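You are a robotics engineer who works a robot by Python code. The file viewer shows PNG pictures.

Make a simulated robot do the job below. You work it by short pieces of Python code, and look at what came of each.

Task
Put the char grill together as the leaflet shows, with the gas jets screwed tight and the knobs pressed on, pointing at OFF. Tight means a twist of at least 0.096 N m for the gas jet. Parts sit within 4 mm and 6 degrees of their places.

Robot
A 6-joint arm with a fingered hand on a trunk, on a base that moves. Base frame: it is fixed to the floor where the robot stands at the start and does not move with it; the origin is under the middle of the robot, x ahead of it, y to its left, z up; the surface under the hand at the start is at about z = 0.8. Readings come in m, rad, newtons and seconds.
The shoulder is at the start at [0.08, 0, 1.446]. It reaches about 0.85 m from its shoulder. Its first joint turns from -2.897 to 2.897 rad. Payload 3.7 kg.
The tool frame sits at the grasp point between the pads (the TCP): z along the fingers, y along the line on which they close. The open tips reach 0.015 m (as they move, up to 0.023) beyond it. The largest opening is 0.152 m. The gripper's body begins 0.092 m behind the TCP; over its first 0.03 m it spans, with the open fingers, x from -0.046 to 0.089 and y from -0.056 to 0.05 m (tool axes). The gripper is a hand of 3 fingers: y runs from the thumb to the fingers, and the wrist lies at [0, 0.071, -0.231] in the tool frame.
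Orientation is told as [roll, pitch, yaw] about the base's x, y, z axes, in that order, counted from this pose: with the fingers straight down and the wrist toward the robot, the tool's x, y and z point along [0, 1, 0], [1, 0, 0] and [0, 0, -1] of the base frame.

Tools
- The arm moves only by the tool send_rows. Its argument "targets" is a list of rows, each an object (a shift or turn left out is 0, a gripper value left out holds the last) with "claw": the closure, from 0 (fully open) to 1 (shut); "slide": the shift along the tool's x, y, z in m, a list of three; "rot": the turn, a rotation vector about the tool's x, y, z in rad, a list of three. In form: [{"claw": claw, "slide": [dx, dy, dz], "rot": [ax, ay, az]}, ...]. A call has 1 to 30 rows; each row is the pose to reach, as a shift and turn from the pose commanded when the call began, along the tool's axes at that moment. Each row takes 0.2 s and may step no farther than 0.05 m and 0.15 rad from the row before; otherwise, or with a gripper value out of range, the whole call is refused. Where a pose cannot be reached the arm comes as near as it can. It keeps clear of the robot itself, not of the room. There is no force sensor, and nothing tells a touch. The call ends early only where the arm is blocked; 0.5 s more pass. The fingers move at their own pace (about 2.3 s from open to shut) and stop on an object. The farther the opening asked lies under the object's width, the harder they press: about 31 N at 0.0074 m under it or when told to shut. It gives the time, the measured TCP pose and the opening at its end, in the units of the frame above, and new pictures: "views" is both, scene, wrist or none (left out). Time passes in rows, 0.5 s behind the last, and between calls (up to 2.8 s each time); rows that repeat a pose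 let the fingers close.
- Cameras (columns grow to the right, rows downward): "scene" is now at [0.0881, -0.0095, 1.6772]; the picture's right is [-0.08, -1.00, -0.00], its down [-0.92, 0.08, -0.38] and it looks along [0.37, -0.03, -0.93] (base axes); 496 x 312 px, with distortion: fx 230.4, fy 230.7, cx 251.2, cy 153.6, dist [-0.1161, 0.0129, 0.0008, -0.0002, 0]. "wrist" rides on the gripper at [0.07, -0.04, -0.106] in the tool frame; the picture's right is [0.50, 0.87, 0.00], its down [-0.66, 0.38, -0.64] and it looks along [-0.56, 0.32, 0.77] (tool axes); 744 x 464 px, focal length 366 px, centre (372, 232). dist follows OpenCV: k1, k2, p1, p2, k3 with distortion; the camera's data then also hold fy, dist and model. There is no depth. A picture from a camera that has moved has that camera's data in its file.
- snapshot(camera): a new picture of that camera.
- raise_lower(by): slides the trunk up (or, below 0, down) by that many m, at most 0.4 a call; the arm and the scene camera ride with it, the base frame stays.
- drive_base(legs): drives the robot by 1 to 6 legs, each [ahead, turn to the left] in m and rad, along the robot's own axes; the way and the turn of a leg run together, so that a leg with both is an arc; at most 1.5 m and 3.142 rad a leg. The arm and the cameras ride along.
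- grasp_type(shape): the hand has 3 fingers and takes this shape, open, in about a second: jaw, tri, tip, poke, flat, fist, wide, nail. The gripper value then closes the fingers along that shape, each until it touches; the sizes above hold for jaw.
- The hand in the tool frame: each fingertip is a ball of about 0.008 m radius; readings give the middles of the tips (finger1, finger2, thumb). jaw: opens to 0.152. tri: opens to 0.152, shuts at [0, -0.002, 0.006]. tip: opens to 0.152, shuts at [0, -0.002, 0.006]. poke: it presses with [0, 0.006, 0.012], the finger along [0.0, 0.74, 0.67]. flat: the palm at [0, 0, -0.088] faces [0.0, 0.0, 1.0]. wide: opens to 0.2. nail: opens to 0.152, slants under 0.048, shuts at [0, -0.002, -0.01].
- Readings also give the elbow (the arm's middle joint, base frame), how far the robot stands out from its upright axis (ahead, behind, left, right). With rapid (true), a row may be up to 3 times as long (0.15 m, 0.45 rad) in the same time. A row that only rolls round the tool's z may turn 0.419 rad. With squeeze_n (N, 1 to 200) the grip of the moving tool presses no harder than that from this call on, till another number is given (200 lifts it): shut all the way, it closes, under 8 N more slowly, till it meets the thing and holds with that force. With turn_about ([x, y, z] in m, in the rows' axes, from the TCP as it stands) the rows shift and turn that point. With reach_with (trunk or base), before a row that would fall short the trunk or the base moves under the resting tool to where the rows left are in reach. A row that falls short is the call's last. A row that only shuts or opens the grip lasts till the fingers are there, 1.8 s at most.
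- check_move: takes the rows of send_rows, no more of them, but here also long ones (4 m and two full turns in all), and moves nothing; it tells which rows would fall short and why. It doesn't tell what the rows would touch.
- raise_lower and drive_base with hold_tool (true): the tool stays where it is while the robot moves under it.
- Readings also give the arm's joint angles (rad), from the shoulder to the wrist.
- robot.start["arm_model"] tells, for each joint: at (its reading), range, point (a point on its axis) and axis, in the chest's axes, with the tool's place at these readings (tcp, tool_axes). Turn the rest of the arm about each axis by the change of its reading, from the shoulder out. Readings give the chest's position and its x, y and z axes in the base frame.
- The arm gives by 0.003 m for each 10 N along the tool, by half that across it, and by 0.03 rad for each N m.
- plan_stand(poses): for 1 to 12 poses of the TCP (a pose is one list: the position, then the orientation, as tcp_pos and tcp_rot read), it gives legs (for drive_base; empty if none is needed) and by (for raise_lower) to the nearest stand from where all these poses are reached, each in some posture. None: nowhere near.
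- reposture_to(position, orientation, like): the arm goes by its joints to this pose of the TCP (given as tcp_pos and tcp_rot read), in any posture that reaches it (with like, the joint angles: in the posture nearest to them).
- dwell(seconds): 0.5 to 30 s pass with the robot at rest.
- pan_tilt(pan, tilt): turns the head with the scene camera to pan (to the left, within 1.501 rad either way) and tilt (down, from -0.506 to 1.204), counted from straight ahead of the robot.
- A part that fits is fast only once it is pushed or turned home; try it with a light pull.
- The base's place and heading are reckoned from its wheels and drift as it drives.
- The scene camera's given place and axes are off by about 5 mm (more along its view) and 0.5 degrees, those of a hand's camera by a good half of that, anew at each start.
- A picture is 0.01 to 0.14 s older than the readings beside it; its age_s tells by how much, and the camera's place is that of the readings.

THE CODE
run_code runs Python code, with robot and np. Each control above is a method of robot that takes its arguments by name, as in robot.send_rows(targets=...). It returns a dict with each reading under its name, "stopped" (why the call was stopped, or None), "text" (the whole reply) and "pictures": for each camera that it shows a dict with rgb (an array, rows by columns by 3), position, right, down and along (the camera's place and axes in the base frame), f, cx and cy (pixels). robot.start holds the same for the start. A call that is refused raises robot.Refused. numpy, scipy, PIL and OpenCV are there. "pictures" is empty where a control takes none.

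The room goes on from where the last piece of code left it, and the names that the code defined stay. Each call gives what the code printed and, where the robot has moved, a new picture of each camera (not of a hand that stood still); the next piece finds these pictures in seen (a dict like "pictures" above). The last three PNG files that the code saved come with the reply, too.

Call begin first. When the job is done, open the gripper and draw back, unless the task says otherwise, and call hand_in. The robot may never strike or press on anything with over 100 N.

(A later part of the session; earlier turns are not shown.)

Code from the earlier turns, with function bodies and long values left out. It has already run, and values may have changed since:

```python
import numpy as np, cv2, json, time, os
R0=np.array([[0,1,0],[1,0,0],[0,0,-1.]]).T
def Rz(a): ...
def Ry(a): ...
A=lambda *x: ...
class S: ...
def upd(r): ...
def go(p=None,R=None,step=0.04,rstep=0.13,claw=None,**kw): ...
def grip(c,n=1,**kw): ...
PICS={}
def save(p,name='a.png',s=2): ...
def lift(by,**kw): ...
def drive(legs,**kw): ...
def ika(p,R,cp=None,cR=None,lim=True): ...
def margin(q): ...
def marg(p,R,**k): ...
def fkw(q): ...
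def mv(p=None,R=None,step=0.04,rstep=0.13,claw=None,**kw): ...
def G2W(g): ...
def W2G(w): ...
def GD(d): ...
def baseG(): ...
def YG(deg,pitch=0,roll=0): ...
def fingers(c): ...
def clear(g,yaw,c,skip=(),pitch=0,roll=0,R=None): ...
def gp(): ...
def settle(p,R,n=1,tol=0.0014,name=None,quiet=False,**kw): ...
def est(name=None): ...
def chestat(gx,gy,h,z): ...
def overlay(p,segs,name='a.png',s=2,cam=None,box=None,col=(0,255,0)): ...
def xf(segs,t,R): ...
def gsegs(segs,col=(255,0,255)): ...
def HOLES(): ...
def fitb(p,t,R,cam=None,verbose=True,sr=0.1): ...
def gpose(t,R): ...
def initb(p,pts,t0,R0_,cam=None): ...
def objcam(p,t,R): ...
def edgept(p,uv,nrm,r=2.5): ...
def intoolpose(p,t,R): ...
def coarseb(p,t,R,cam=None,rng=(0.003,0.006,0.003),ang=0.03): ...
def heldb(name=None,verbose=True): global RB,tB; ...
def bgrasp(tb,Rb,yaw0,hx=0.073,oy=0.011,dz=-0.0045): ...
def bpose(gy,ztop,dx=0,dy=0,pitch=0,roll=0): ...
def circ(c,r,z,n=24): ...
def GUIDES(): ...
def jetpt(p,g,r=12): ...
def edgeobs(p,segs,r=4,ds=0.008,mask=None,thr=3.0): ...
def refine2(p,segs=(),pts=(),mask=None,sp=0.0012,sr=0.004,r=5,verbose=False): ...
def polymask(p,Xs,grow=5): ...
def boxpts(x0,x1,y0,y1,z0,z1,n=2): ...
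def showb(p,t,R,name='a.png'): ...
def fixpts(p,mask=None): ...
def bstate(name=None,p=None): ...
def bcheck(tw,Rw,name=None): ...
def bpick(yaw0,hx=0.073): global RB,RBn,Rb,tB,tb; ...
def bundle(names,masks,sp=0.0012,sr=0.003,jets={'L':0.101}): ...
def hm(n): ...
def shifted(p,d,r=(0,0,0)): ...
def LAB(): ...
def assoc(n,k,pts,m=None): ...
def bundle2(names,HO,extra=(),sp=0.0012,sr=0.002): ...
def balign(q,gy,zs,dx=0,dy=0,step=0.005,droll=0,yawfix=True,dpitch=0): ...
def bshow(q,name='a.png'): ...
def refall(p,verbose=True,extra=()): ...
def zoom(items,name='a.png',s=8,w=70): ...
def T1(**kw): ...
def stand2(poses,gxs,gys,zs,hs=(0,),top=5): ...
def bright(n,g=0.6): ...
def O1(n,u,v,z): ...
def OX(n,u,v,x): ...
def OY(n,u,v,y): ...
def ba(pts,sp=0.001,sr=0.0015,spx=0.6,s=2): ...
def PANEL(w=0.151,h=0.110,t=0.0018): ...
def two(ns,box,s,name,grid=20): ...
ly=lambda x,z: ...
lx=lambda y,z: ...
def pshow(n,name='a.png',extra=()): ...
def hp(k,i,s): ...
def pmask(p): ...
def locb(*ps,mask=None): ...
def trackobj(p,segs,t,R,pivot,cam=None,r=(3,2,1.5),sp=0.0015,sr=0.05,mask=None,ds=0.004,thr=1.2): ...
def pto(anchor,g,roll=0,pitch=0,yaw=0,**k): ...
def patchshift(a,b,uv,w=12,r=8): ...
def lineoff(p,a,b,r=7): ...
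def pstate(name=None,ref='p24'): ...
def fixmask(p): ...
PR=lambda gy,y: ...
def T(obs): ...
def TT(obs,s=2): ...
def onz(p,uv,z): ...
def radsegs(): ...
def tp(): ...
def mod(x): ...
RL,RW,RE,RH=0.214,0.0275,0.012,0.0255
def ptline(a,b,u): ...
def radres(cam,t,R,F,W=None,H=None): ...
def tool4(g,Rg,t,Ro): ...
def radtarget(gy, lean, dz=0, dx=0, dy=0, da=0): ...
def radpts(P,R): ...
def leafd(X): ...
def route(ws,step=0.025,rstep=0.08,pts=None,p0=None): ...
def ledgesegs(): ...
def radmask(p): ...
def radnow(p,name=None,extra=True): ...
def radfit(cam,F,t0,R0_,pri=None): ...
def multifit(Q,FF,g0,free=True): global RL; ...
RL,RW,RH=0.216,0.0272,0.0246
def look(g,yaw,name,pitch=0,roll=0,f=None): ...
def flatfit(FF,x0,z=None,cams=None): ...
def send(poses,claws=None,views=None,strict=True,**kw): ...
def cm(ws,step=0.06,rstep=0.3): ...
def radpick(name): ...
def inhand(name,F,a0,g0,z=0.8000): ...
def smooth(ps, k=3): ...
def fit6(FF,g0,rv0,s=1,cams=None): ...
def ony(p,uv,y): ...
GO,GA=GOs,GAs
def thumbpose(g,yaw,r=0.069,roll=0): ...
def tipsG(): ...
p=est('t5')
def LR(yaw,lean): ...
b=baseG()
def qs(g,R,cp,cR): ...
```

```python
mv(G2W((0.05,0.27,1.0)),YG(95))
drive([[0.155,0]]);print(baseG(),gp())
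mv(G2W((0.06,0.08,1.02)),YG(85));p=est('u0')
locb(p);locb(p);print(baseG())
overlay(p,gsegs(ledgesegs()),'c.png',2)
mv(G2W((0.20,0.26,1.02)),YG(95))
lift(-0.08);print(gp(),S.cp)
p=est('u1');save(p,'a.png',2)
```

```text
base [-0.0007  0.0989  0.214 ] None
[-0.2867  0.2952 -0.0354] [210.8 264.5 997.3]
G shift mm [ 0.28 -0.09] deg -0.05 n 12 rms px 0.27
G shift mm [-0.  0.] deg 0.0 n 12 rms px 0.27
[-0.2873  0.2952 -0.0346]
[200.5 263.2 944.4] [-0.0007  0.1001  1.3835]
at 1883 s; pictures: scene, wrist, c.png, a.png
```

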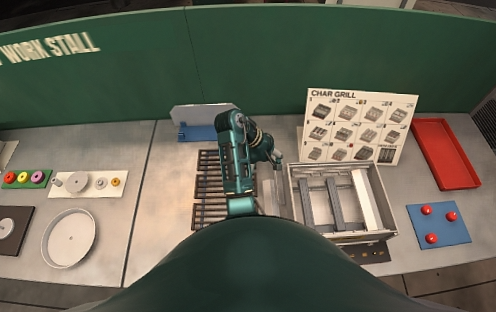

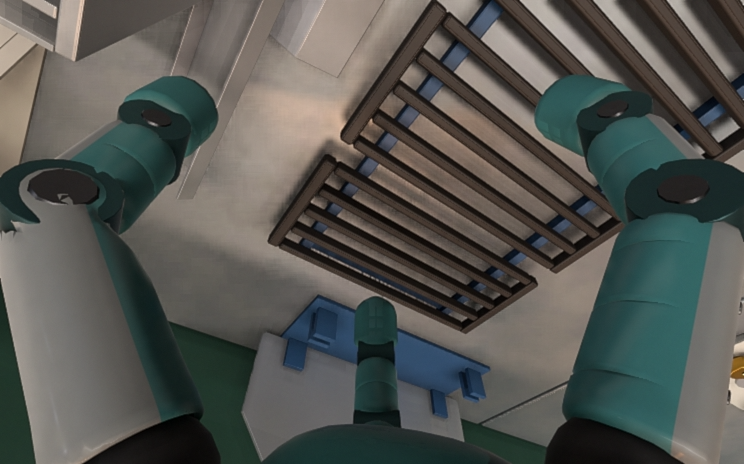

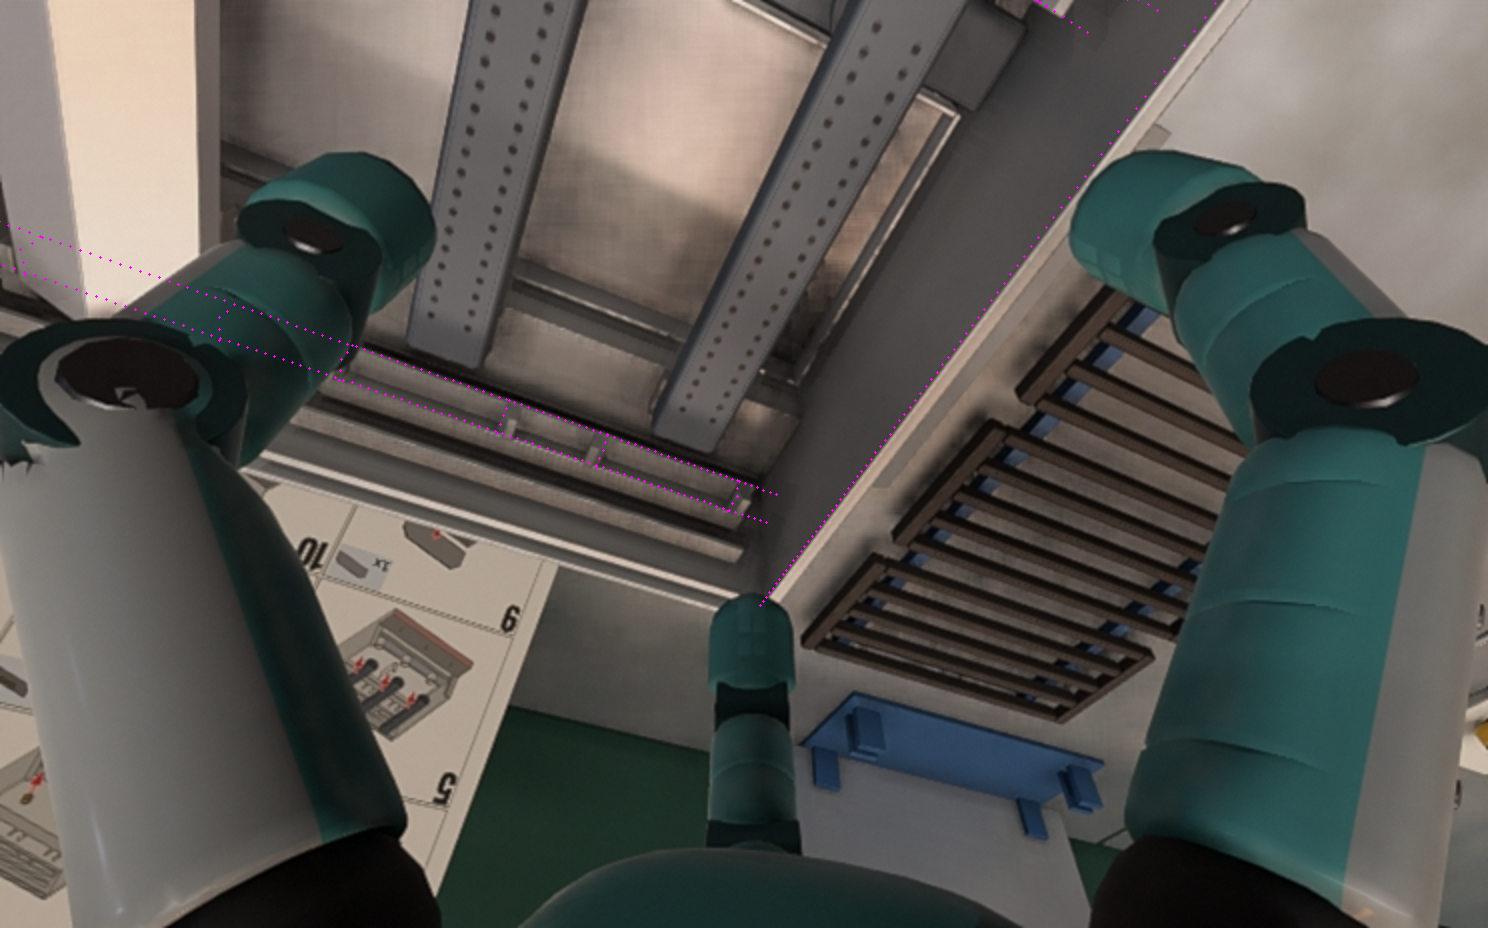

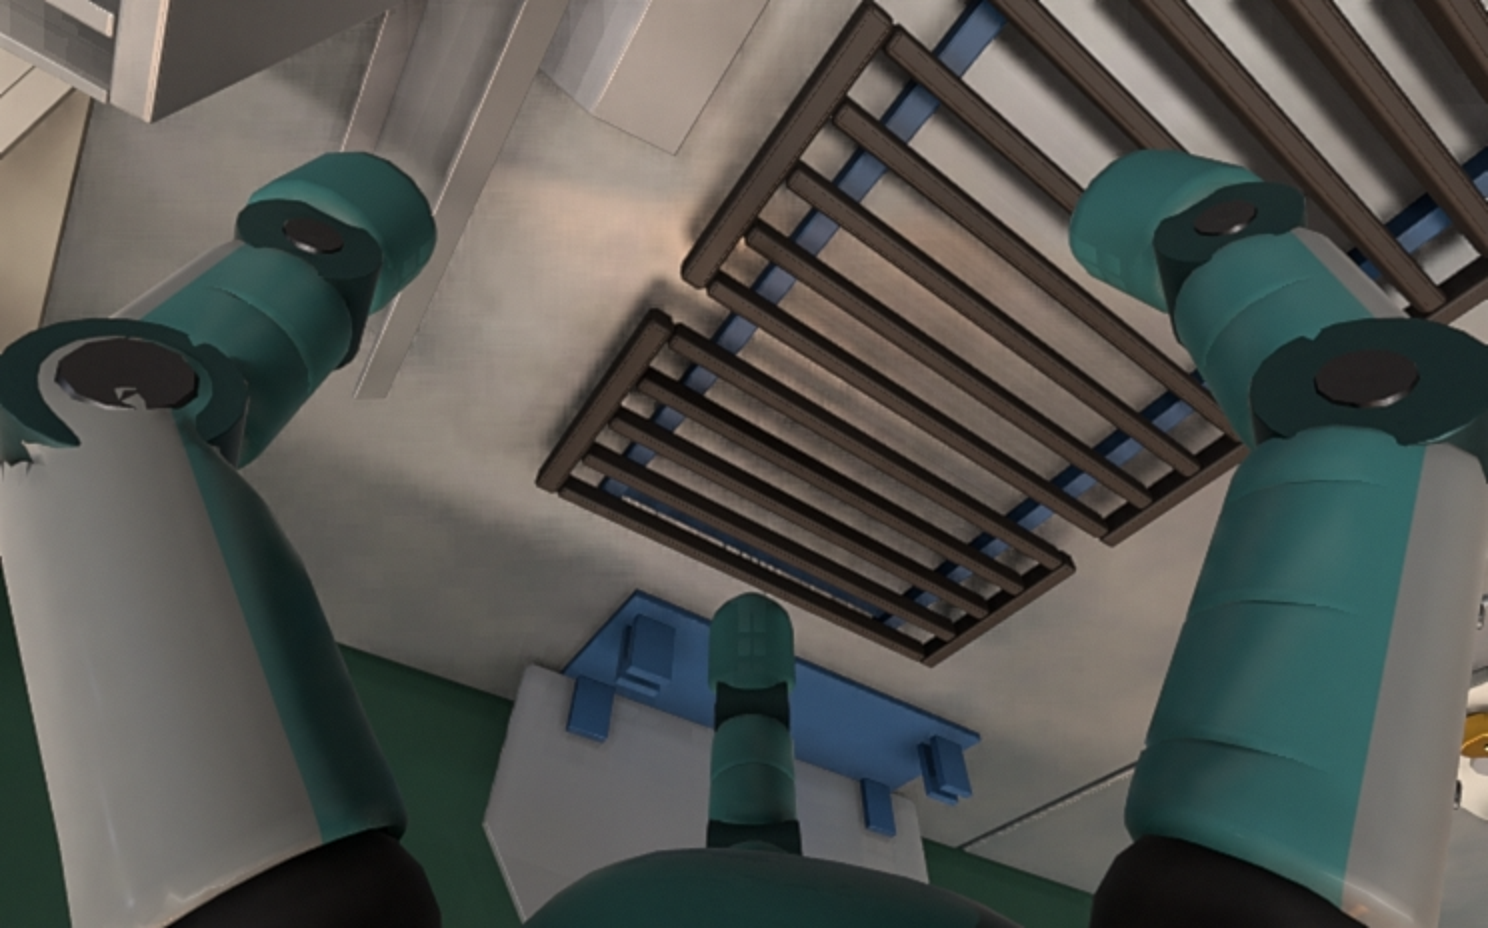

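```python
mv(G2W((0.19,0.245,0.96)),LR(88,-20));p=est('u2');save(p,'a.png',2)
print(cm([(G2W((0.24,0.22,0.915)),LR(90,-20))])[:80],clear((0.24,0.22,0.915),0,0.3,R=LR(90,-20)))
grip(0.4)
mv(G2W((0.24,0.22,0.915)),LR(90,-20));p=est('u3');save(p,'b.png',2)
```

```text
every row is in reach
fingertips at the last pose, as now bent (base frame): [[0 (np.float64(18.0), 'wallL')
at 1886 s; pictures: scene, wrist, a.png, b.png
```

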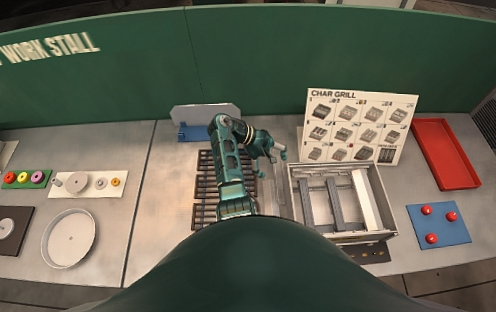

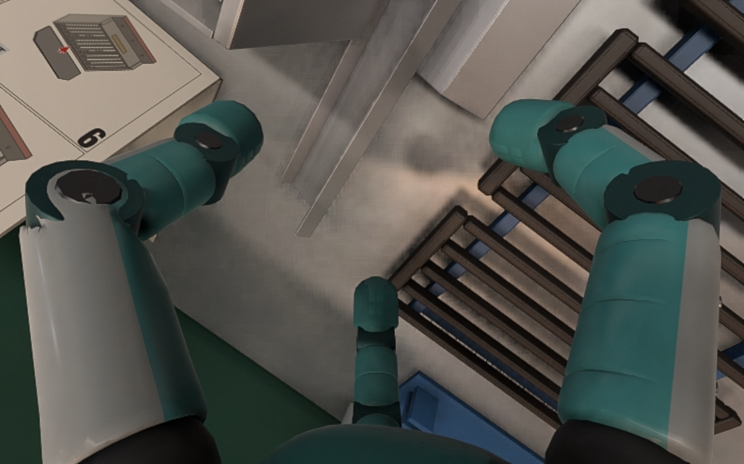

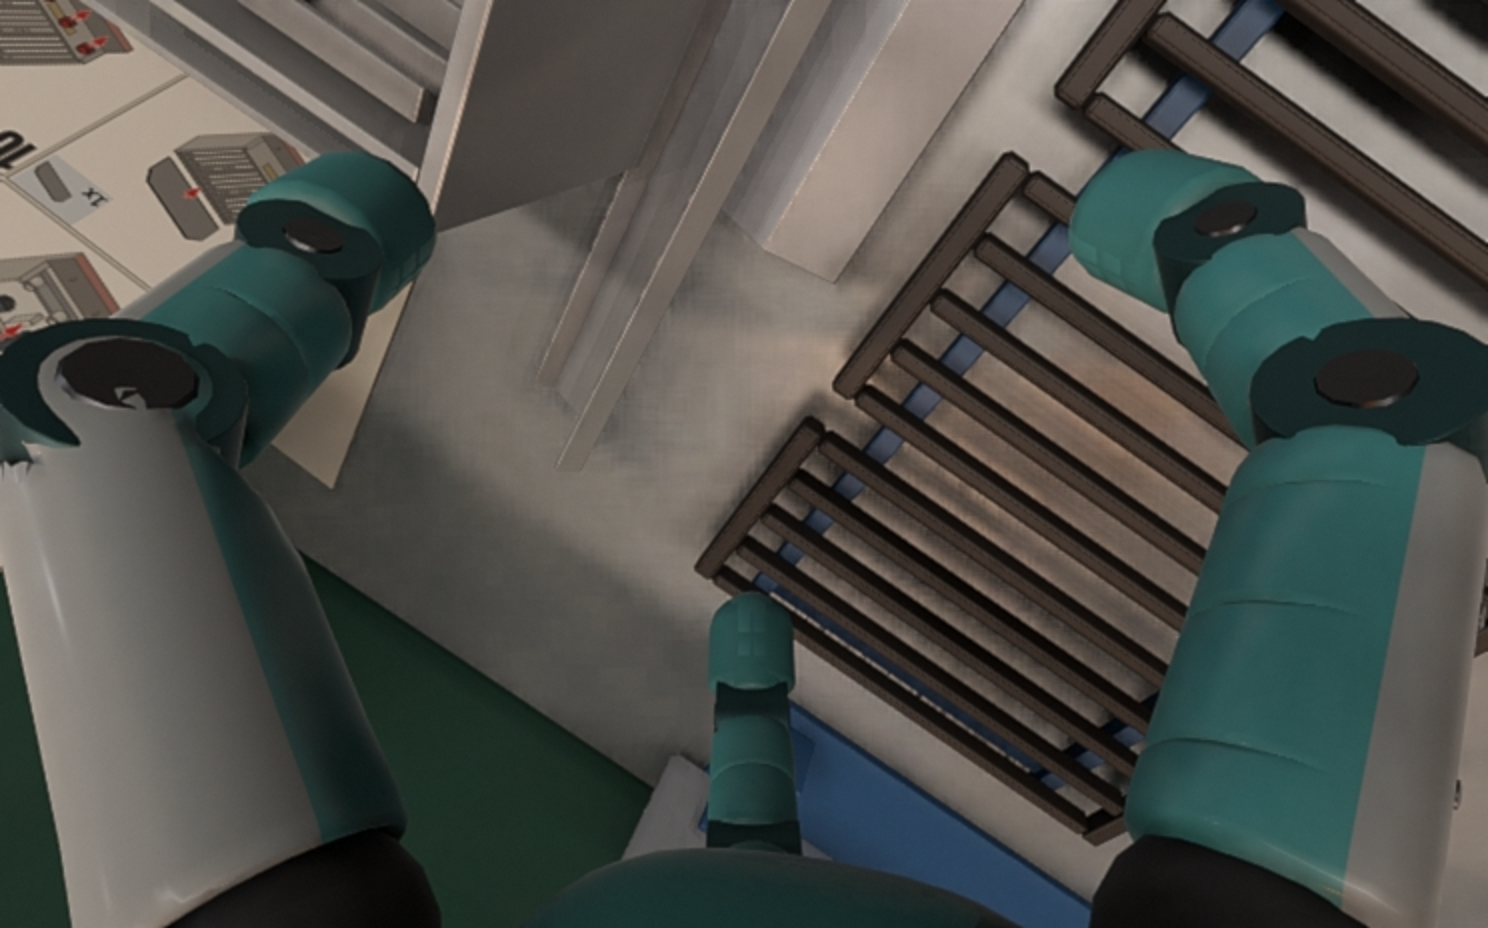

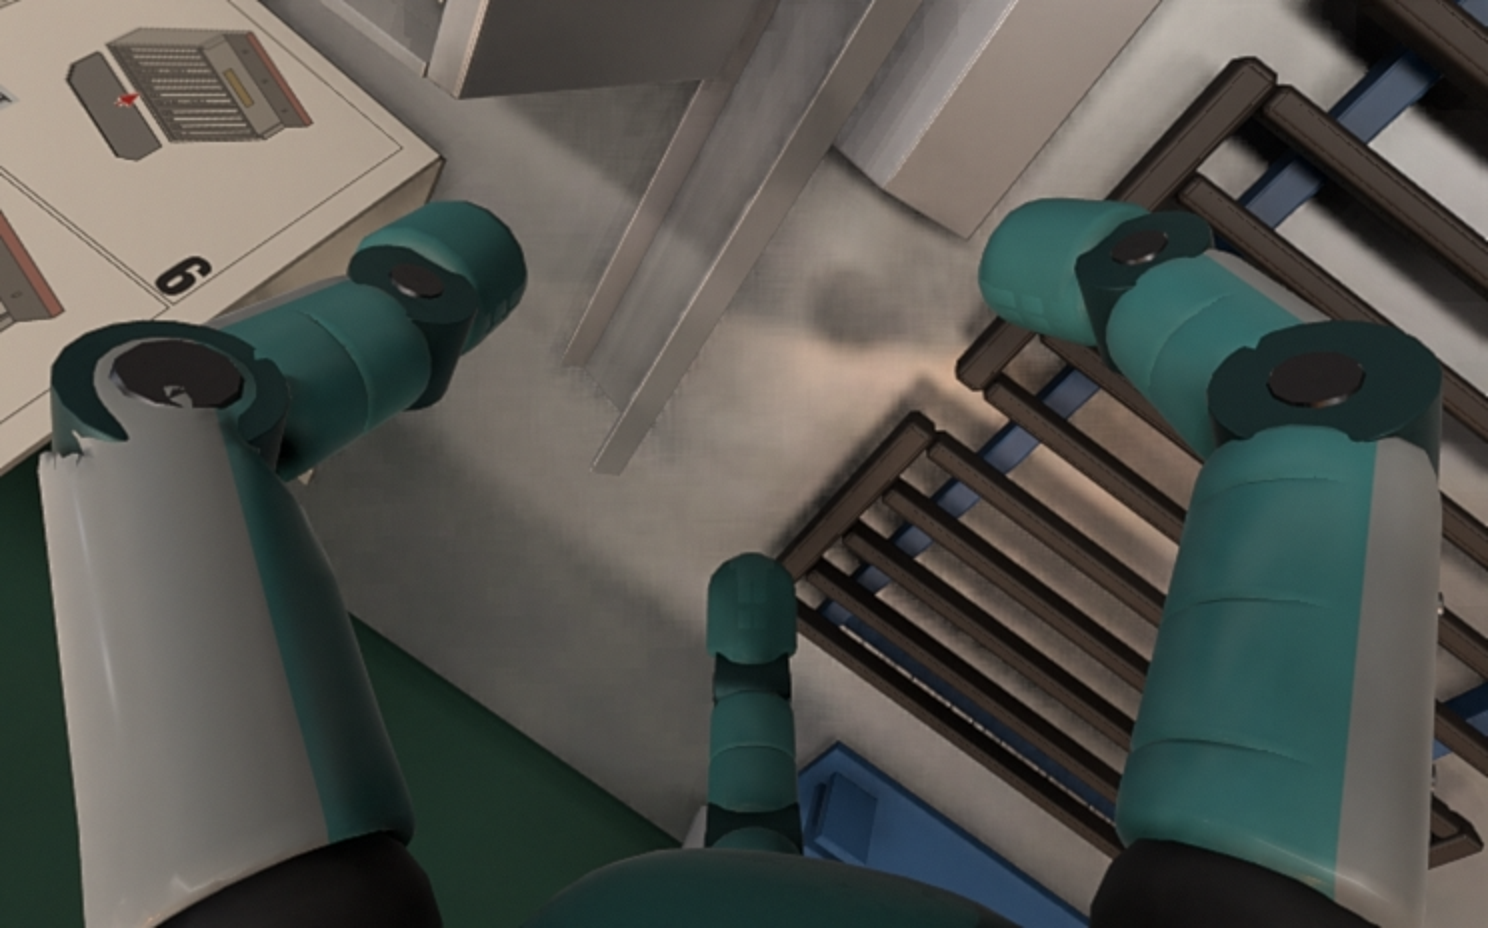

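```python
FF={'u1':[('mb',1,(352,398)),('m',1,(385,397)),('mb',0,(522,0)),('m',0,(570,0)),('lb',0,(340,150)),('lb',0,(386,15))],
'u2':[('mb',1,(555,469)),('m',1,(580,471)),('lb',1,(537,381)),('l',1,(555,385)),('mb',0,(789,0)),('m',0,(830,0)),('lb',0,(624,172))],
'u3':[('mb',1,(590,469)),('m',1,(619,475)),('lb',1,(563,363)),('l',1,(583,366)),('mb',0,(870,0)),('m',0,(922,0)),('lb',0,(697,82))]}
gA,RgA=fit6(FF,(0.22,0.17,0.83),(np.radians(-132),0,0),s=2)
overlay(PICS['u3'],xf(radsegs(),G2W(gA),Rz(GA)@RgA),'a.png',2)
print('rad1 rear',TT([('u1',(676,155)),('u2',(835,284)),('u3',(968,240))]),TT([('u1',(591,113)),('u2',(763,247)),('u3',(883,191))]))
print('wall corner',TT([('u1',(151,123)),('u3',(458,98))]),TT([('u1',(386,12)),('u2',(640,168)),('u3',(726,77))]))
```

```text
centre [217.3 170.2 830.5] rpy [-131.7   -0.1   -0.2] res [-0.5 -1.5  0.8 -1.6  1.5  0.6  1.3  2.3 -0.8  0.2  0.4  0.7 -1.7  0.5  1.9  0.8  0.1 -1.5 -0.5 -1.1  1.4  1.1  0.6 -1.7 -0.8  3.4  1.1  0.1 -1.5 -1.3]
-1 [[109.2, 152.5, 810.0], [109.3, 161.5, 802.1], [109.4, 189.0, 814.0], [109.3, 197.7, 842.7], [109.3, 188.7, 850.7]]
1 [[325.2, 151.7, 810.4], [325.3, 160.7, 802.4], [325.4, 188.2, 814.4], [325.3, 196.9, 843.1], [325.3, 187.9, 851.1]]
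rad1 rear (array([207.7, 240.8, 813. ]), [array([-0.5, -2.5]), array([-0.8,  0.9]), array([1.4, 1.7])]) (array([208.2, 213.1, 824. ]), [array([-0.5, -2.7]), array([-0.2,  2.7]), array([ 0.7, -0.8])])
wall corner (array([208.7, 162.2, 938.9]), [array([ 1. , -0.1]), array([-1., -0.])]) (array([206.5, 164.8, 841.2]), [array([20.9, -7.2]), array([-9.8,  5.9]), array([-7.4, -1. ])])
at 1886 s; pictures: a.png
```

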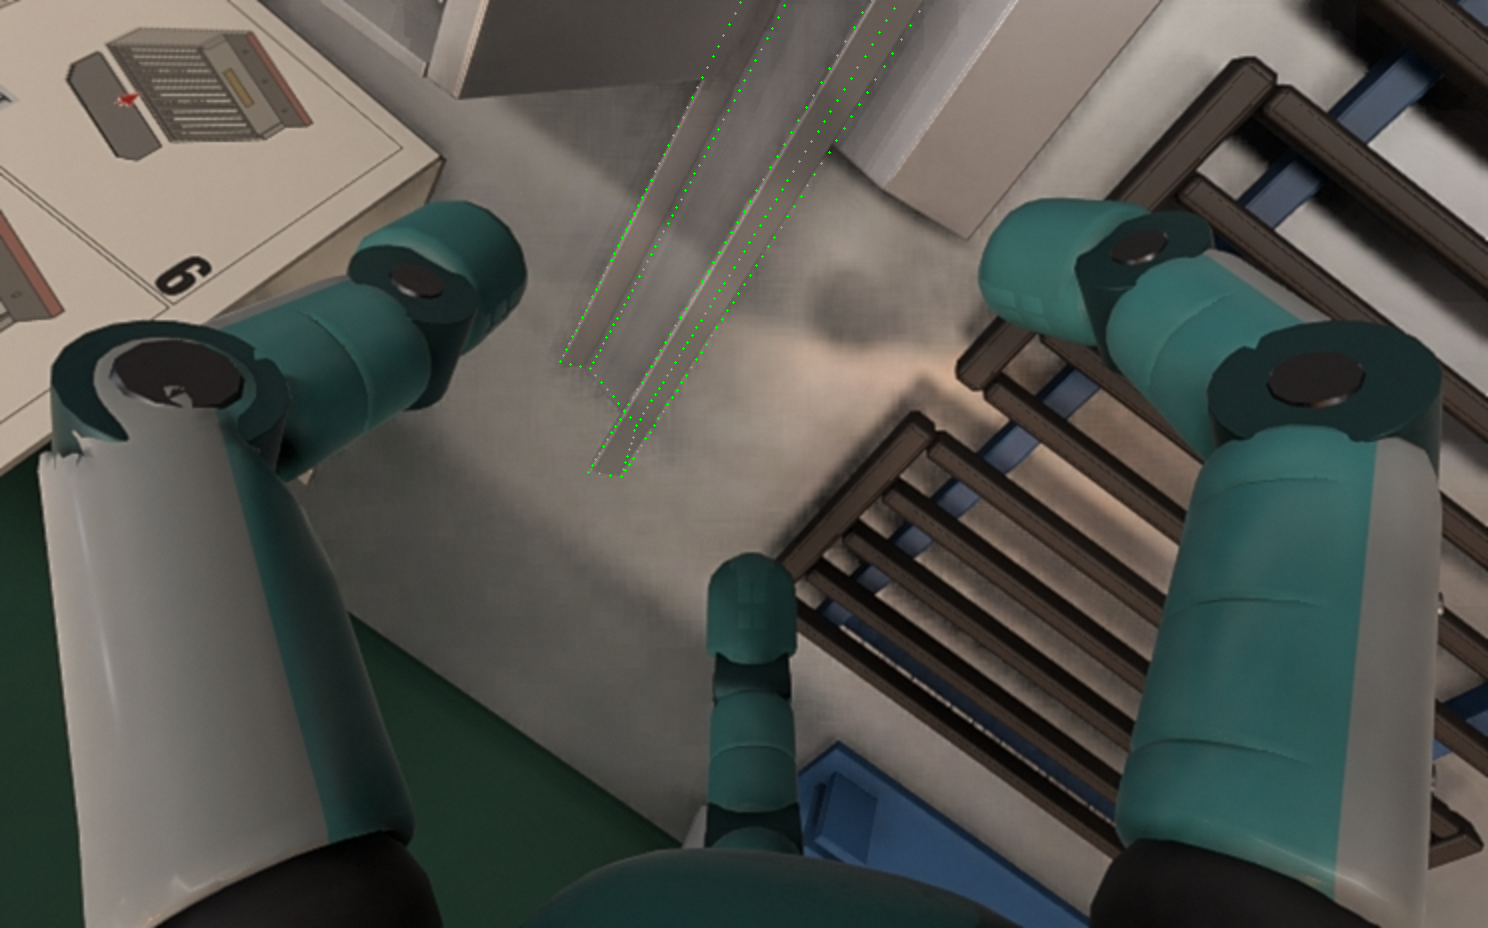

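```python
def sheet(g,Rg,n=55):
    prof=[(RW,0),(RW,RE),(0,RH),(-RW,RE),(-RW,0)]
    L=np.concatenate([np.linspace(prof[i],prof[i+1],12) for i in range(4)])
    return np.array([[x,y,z] for x in np.linspace(-RL/2,RL/2,n) for y,z in L])@Rg.T+A(g)
from scipy.spatial import cKDTree
TA=cKDTree(sheet(gA+A(0.001,0,-0.0005),RgA));T1_=cKDTree(sheet((0.1,0.2133,0.8003),np.eye(3)))
def fclear(g,R,c,trees):
    P=A(g)+fingers(c)@(Rz(-GA)@R).T;n=len(P)//3
    return [[round((t.query(P[i*n:(i+1)*n])[0].min()-0.009)*1000,1) for i in range(3)] for t in trees]
Rp=LR(90,-20);ty=Rz(-GA)@Rp[:,1];tz=Rz(-GA)@Rp[:,2]
gP=A(0.231,0.1976,0.8317)
for s in(0.05,0.03,0.02,0.012,0.006,0):
    g=gP+A(0.009,0,0)-0.003*ty-s*tz;print(s,fclear(g,Rp,0.765,(TA,T1_)),clear(g,0,0.765,R=Rp))
print(fclear(gP-0.001*ty,Rp,0.885,(TA,T1_)),clear(gP,0,0.885,R=Rp))
print(cm([(G2W(gP),Rp)])[:60])
grip(0.765,n=2);print(tp())
g=gP+A(0.009,0,0)-0.003*ty-0.04*tz
p=settle(G2W(g),Rp,name='u4',step=0.015)
overlay(p,xf(radsegs(),G2W(gA),Rz(GA)@RgA),'a.png',2)
```

```text
0.05 [[np.float64(28.0), np.float64(28.1), np.float64(23.7)], [np.float64(38.2), np.float64(61.7), np.float64(62.6)]] (np.float64(23.3), 'wallL')
0.03 [[np.float64(10.8), np.float64(10.9), np.float64(7.4)], [np.float64(19.5), np.float64(50.9), np.float64(50.2)]] (np.float64(20.0), 'wallL')
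0.02 [[np.float64(5.2), np.float64(5.4), np.float64(3.9)], [np.float64(11.1), np.float64(47.3), np.float64(44.4)]] (np.float64(19.0), 'wallL')
0.012 [[np.float64(4.3), np.float64(4.5), np.float64(6.2)], [np.float64(5.8), np.float64(45.7), np.float64(40.0)]] (np.float64(18.4), 'wallL')
0.006 [[np.float64(3.9), np.float64(4.1), np.float64(9.9)], [np.float64(2.1), np.float64(45.0), np.float64(36.9)]] (np.float64(18.1), 'wallL')
0 [[np.float64(3.6), np.float64(3.8), np.float64(13.7)], [np.float64(-1.6), np.float64(44.7), np.float64(34.2)]] (np.float64(14.3), 'wallL')
[[np.float64(0.8), np.float64(1.0), np.float64(4.1)], [np.float64(-0.8), np.float64(27.5), np.float64(21.9)]] (np.float64(10.9), 'wallL')
every row is in reach
fingertips at the last pose, as now be
([[22.8, 12.9, 6.3], [-21.5, 13.2, 6.5], [-0.2, -26.1, 6.1]], 35.3)
settle 0 err mm [-0.7 -1.  -0.4] rot [-0.007  0.005  0.005]
at 1890 s; pictures: scene, wrist, a.png
```

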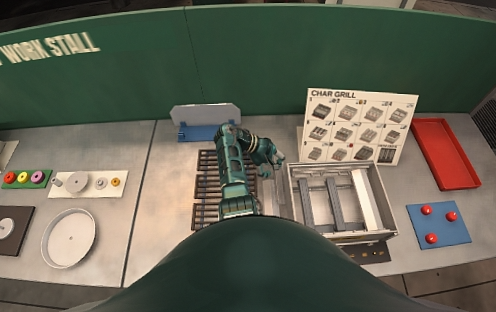

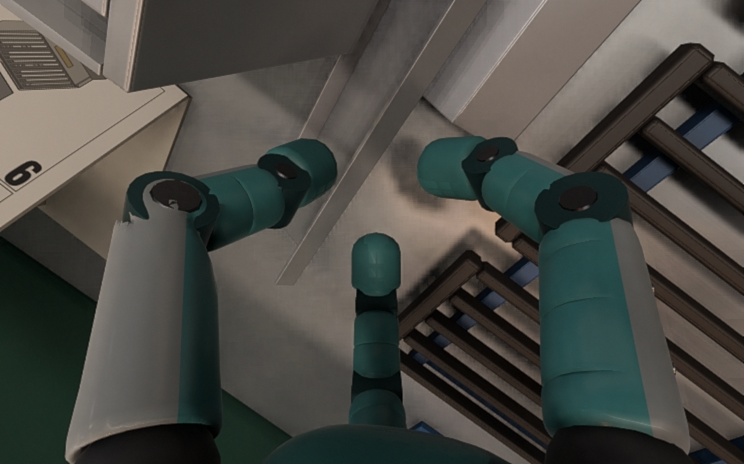

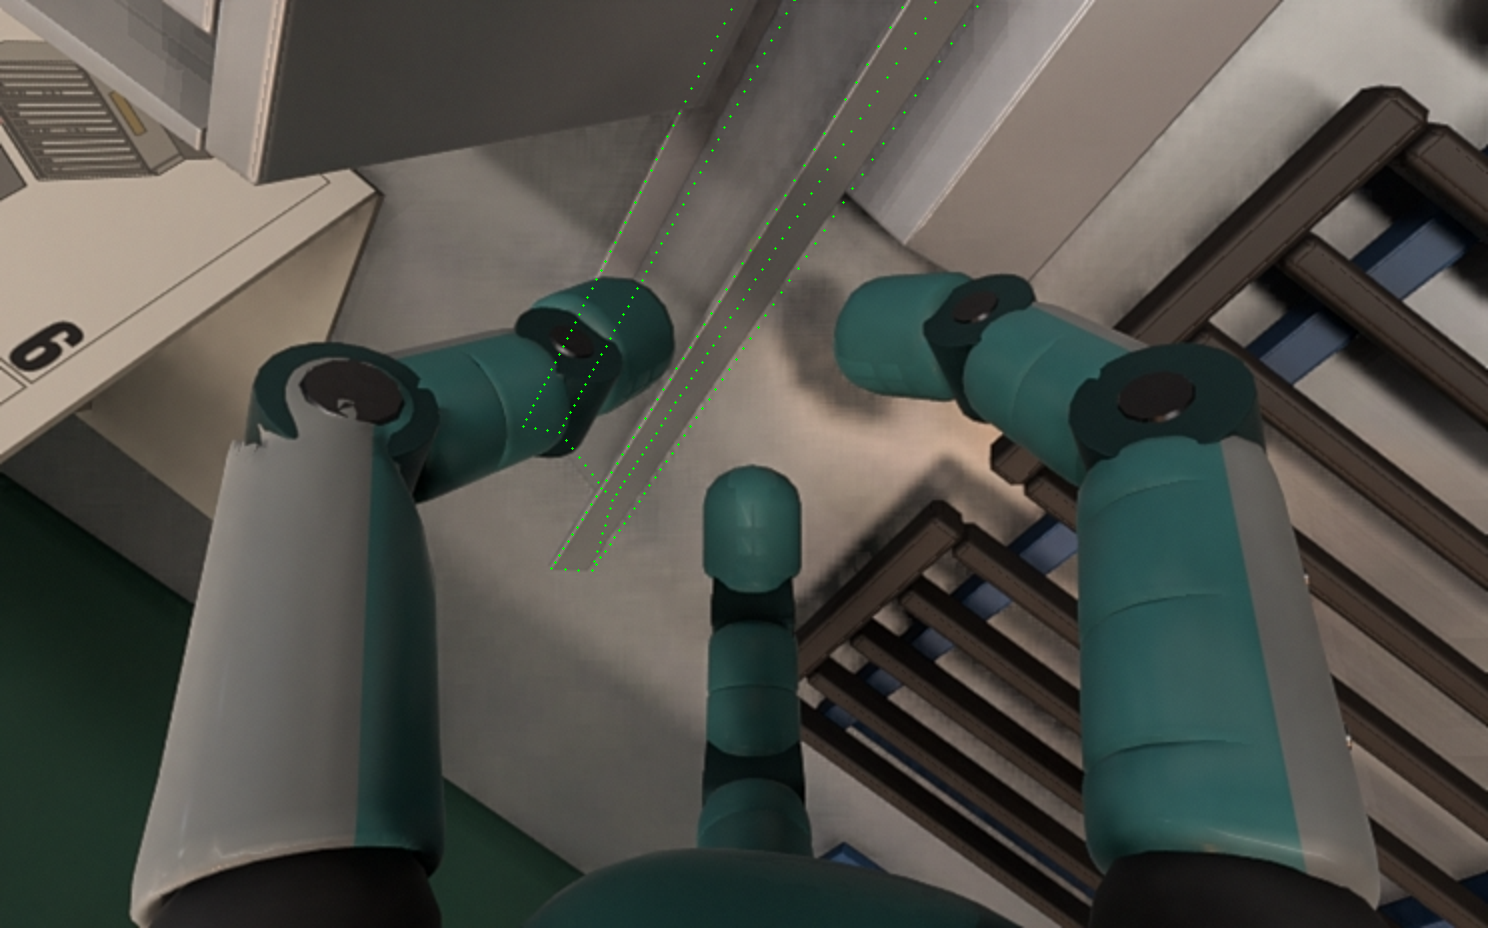

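```python
g=gP+A(0.009,0,0)-0.0025*ty
go(G2W(g-0.005*tz),Rp,step=0.007);p=est('u5');print(tipsG(),W2G(S.pe)-(g-0.005*tz))
go(G2W(gP+A(0.009,0,0)-0.001*ty-0.004*tz),Rp,claw=0.87);grip(0.87,n=2)
go(G2W(gP+A(0.003,0,0)-0.0005*ty-0.001*tz),Rp,step=0.003);p=est('u6');print(tp(),tipsG())
overlay(p,xf(radsegs(),G2W(gA),Rz(GA)@RgA),'a.png',2);save(PICS['u5'],'b.png',1.5)
```

```text
[[216.3, 205.8, 827.1], [261.3, 206.1, 827.4], [239.0, 169.2, 840.6]] [-0.0012 -0.0012 -0.0004]
([[13.9, 8.5, 6.2], [-15.7, 8.6, 6.9], [0.0, -18.8, 6.4]], 18.3) [[217.5, 202.3, 823.7], [247.1, 202.4, 822.9], [231.7, 176.8, 832.9]]
at 1894 s; pictures: scene, wrist, a.png, b.png
```

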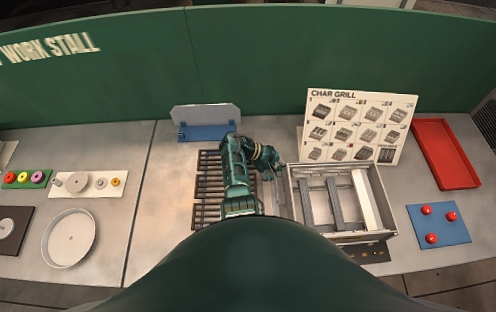

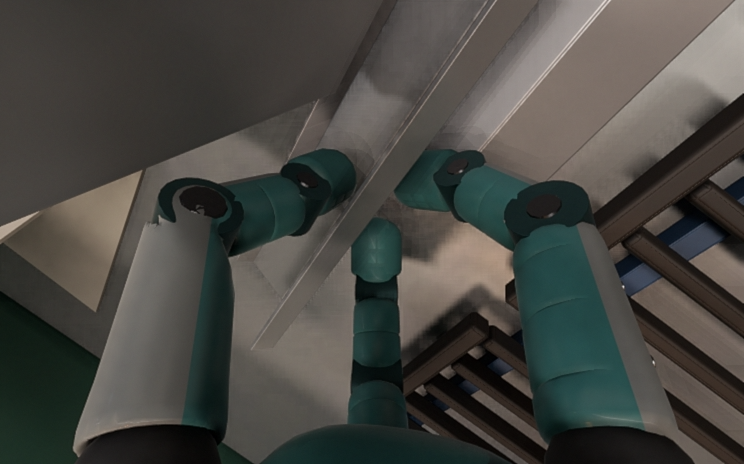

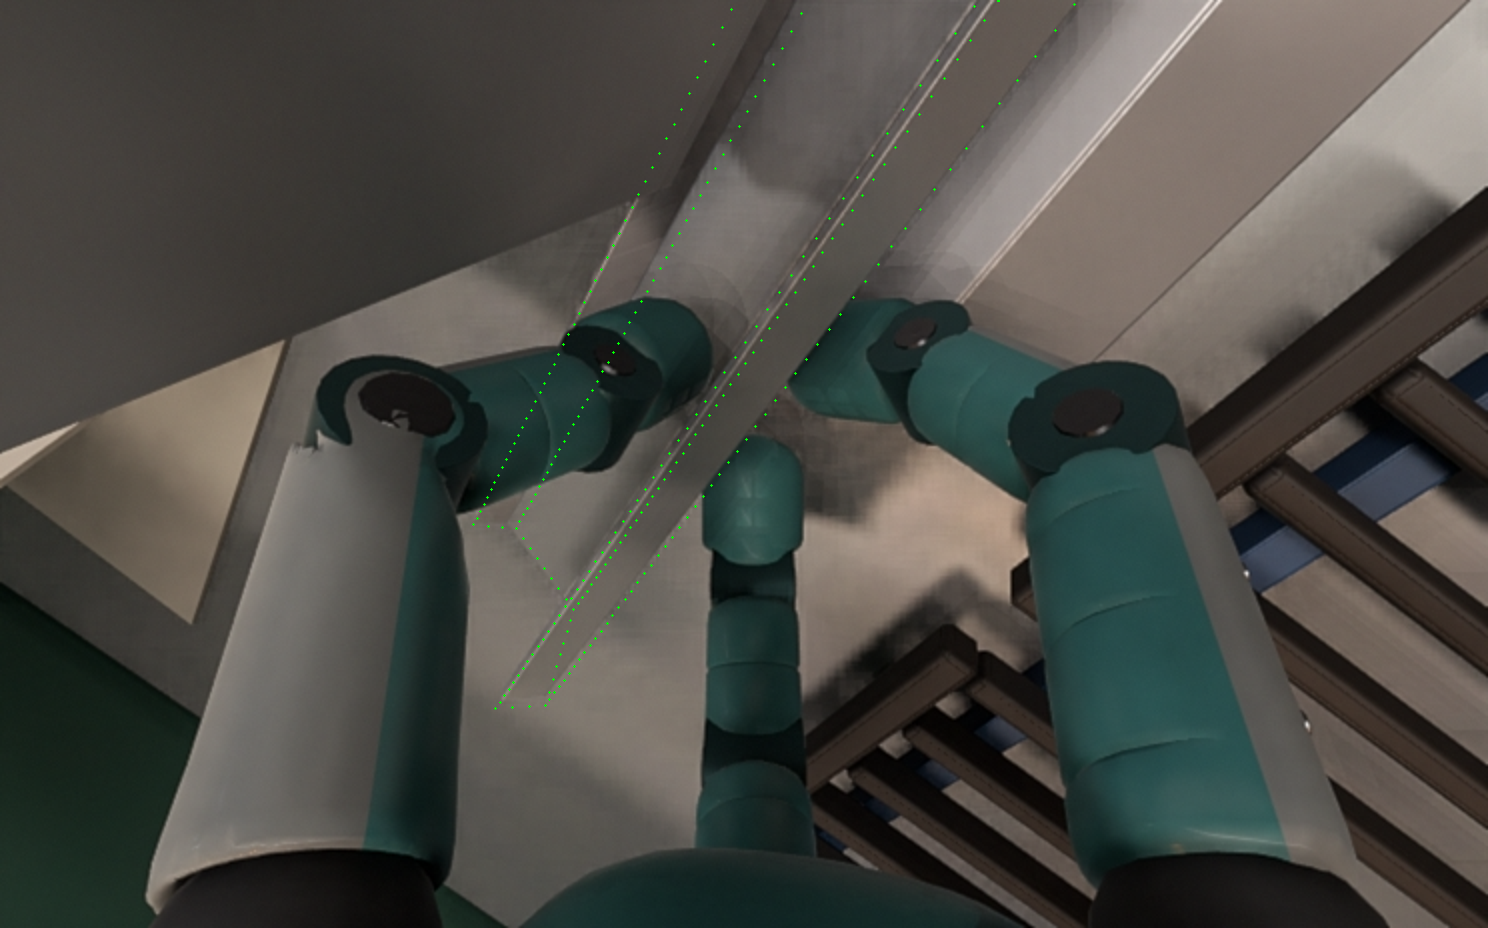

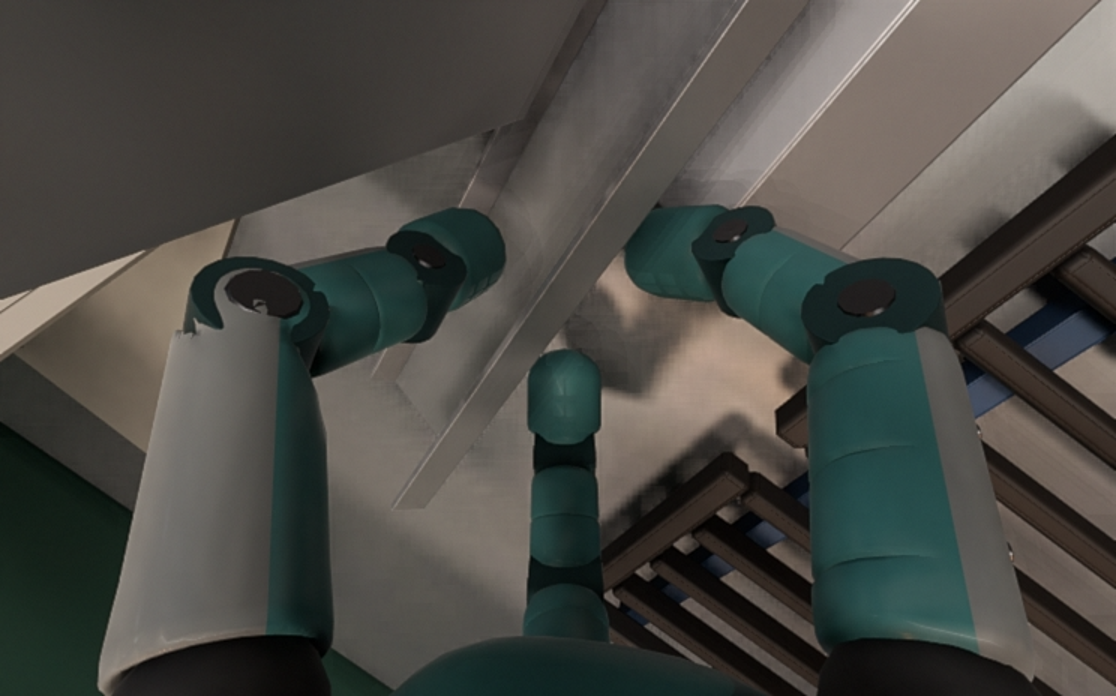

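```python
go(S.pc+GD(0.0015*ty))
grip(1.0,n=1,squeeze_n=200);upd(robot.dwell(seconds=1.5));print(tp(),gp())
p=est('u7')
go(S.pc+GD((0,0.011,0.008)),step=0.002);p=est('u8');print(tp(),gp(),S.p-S.pc)
two(['u7','u8'],(180,0,600,400),2.3,'a.png')
```

```text
([[5.2, 2.9, 5.3], [-4.8, 3.7, 4.4], [-0.1, -9.7, 5.0]], 2.7) [232.9 197.7 831.5]
([[5.2, 2.9, 5.3], [-4.8, 3.7, 4.4], [-0.1, -9.7, 5.0]], 2.9) [232.8 209.2 841. ] [-0.001  -0.001   0.0007]
at 1900 s; pictures: scene, wrist, a.png
```

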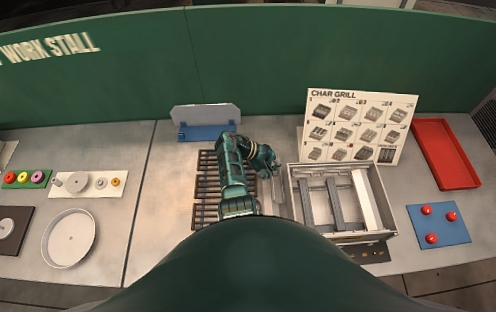

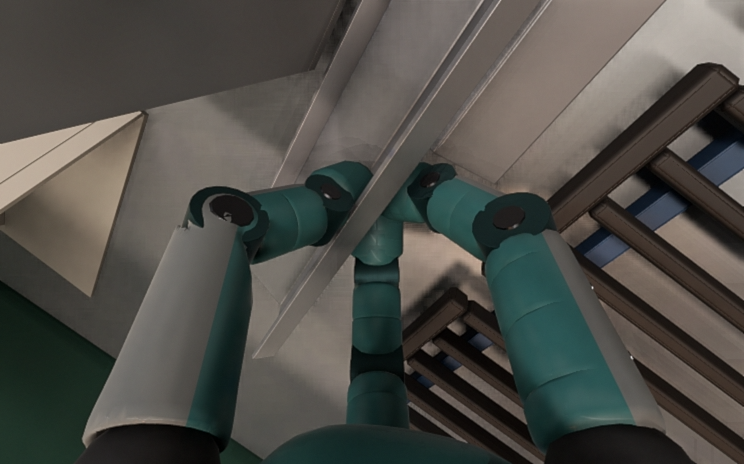

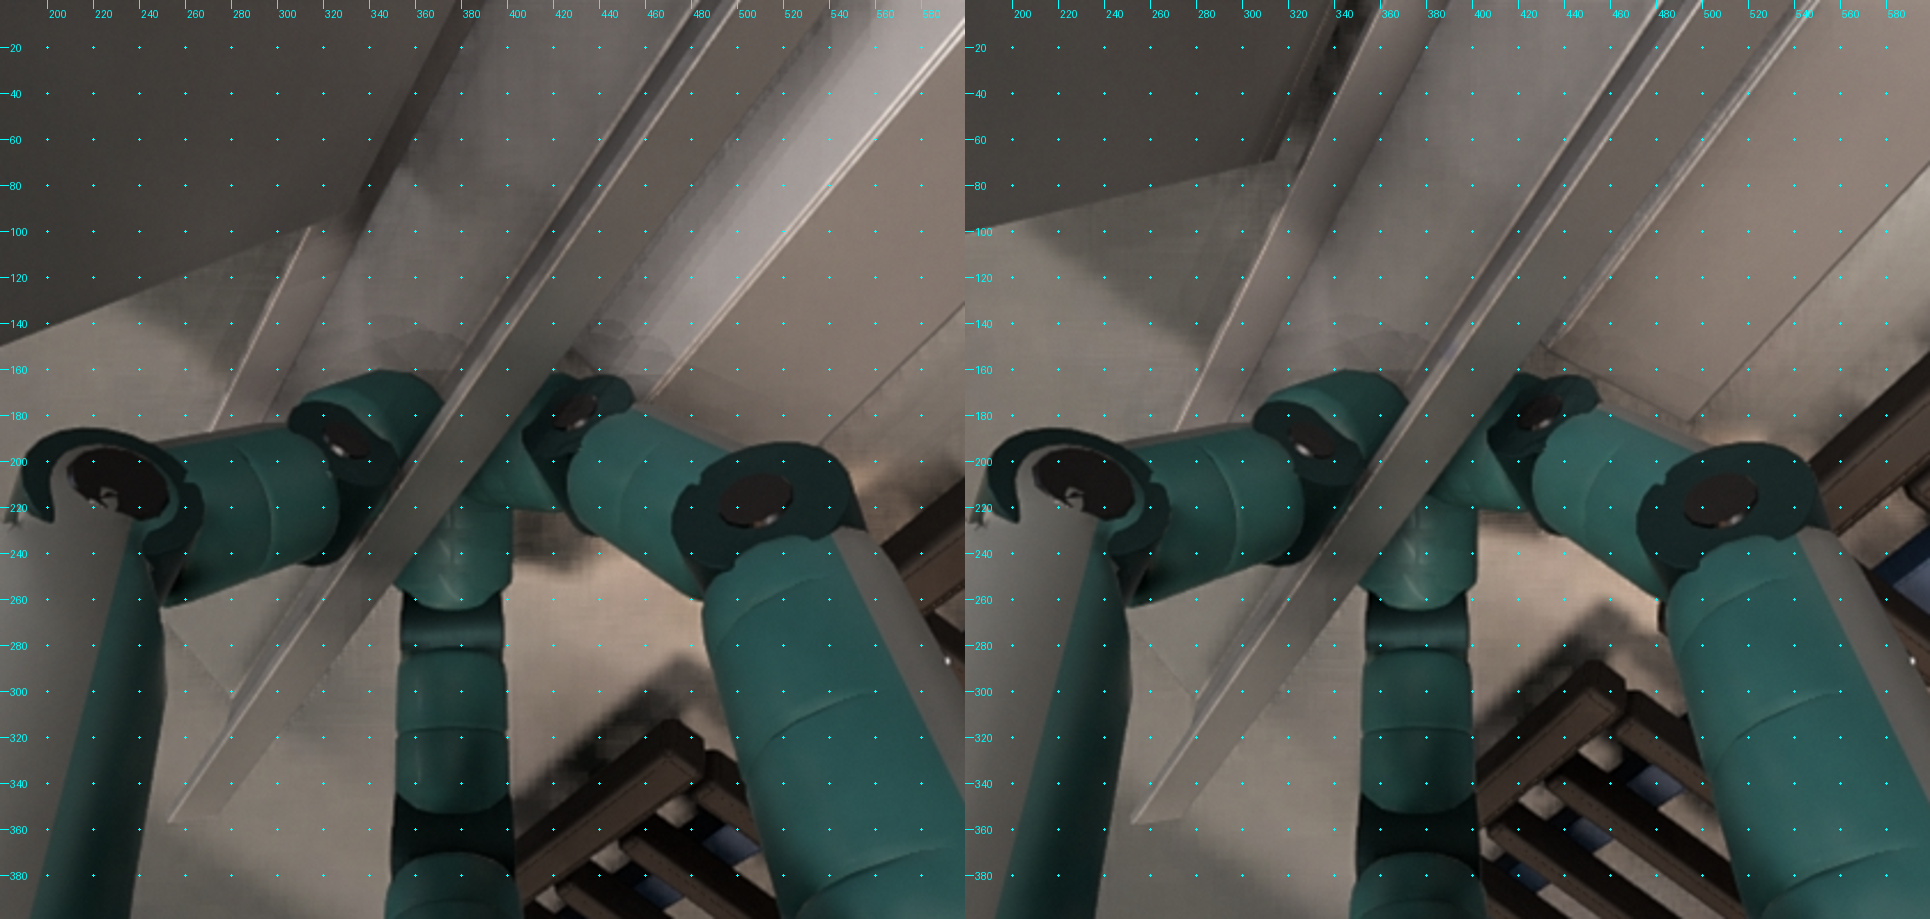

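```python
go(S.pc+GD((0,0.012,0.015)),step=0.004)
go(S.pc+GD((0,0.02,0.03)),step=0.008);p=est('u9');print(tp(),gp())
print([tuple(float(x) for x in patchshift(PICS['u8'],p,uv)) for uv in [(262,345),(490,20),(420,100)]])
bright('u9',0.7)
zoom([('u9b',(262,350)),('u9b',(282,305)),('u9b',(490,0)),('u9b',(535,0)),('u9b',(360,0)),('u9b',(395,0)),('u9b',(285,170))],'a.png',s=8,w=50)
```

```text
([[5.2, 2.9, 5.3], [-4.8, 3.7, 4.4], [-0.1, -9.7, 5.0]], 2.9) [232.7 242.3 886. ]
[(-0.25, 0.25, 0.58), (5.25, -8.0, 0.93), (-5.5, 8.0, 0.87)]
at 1903 s; pictures: scene, wrist, a.png
```

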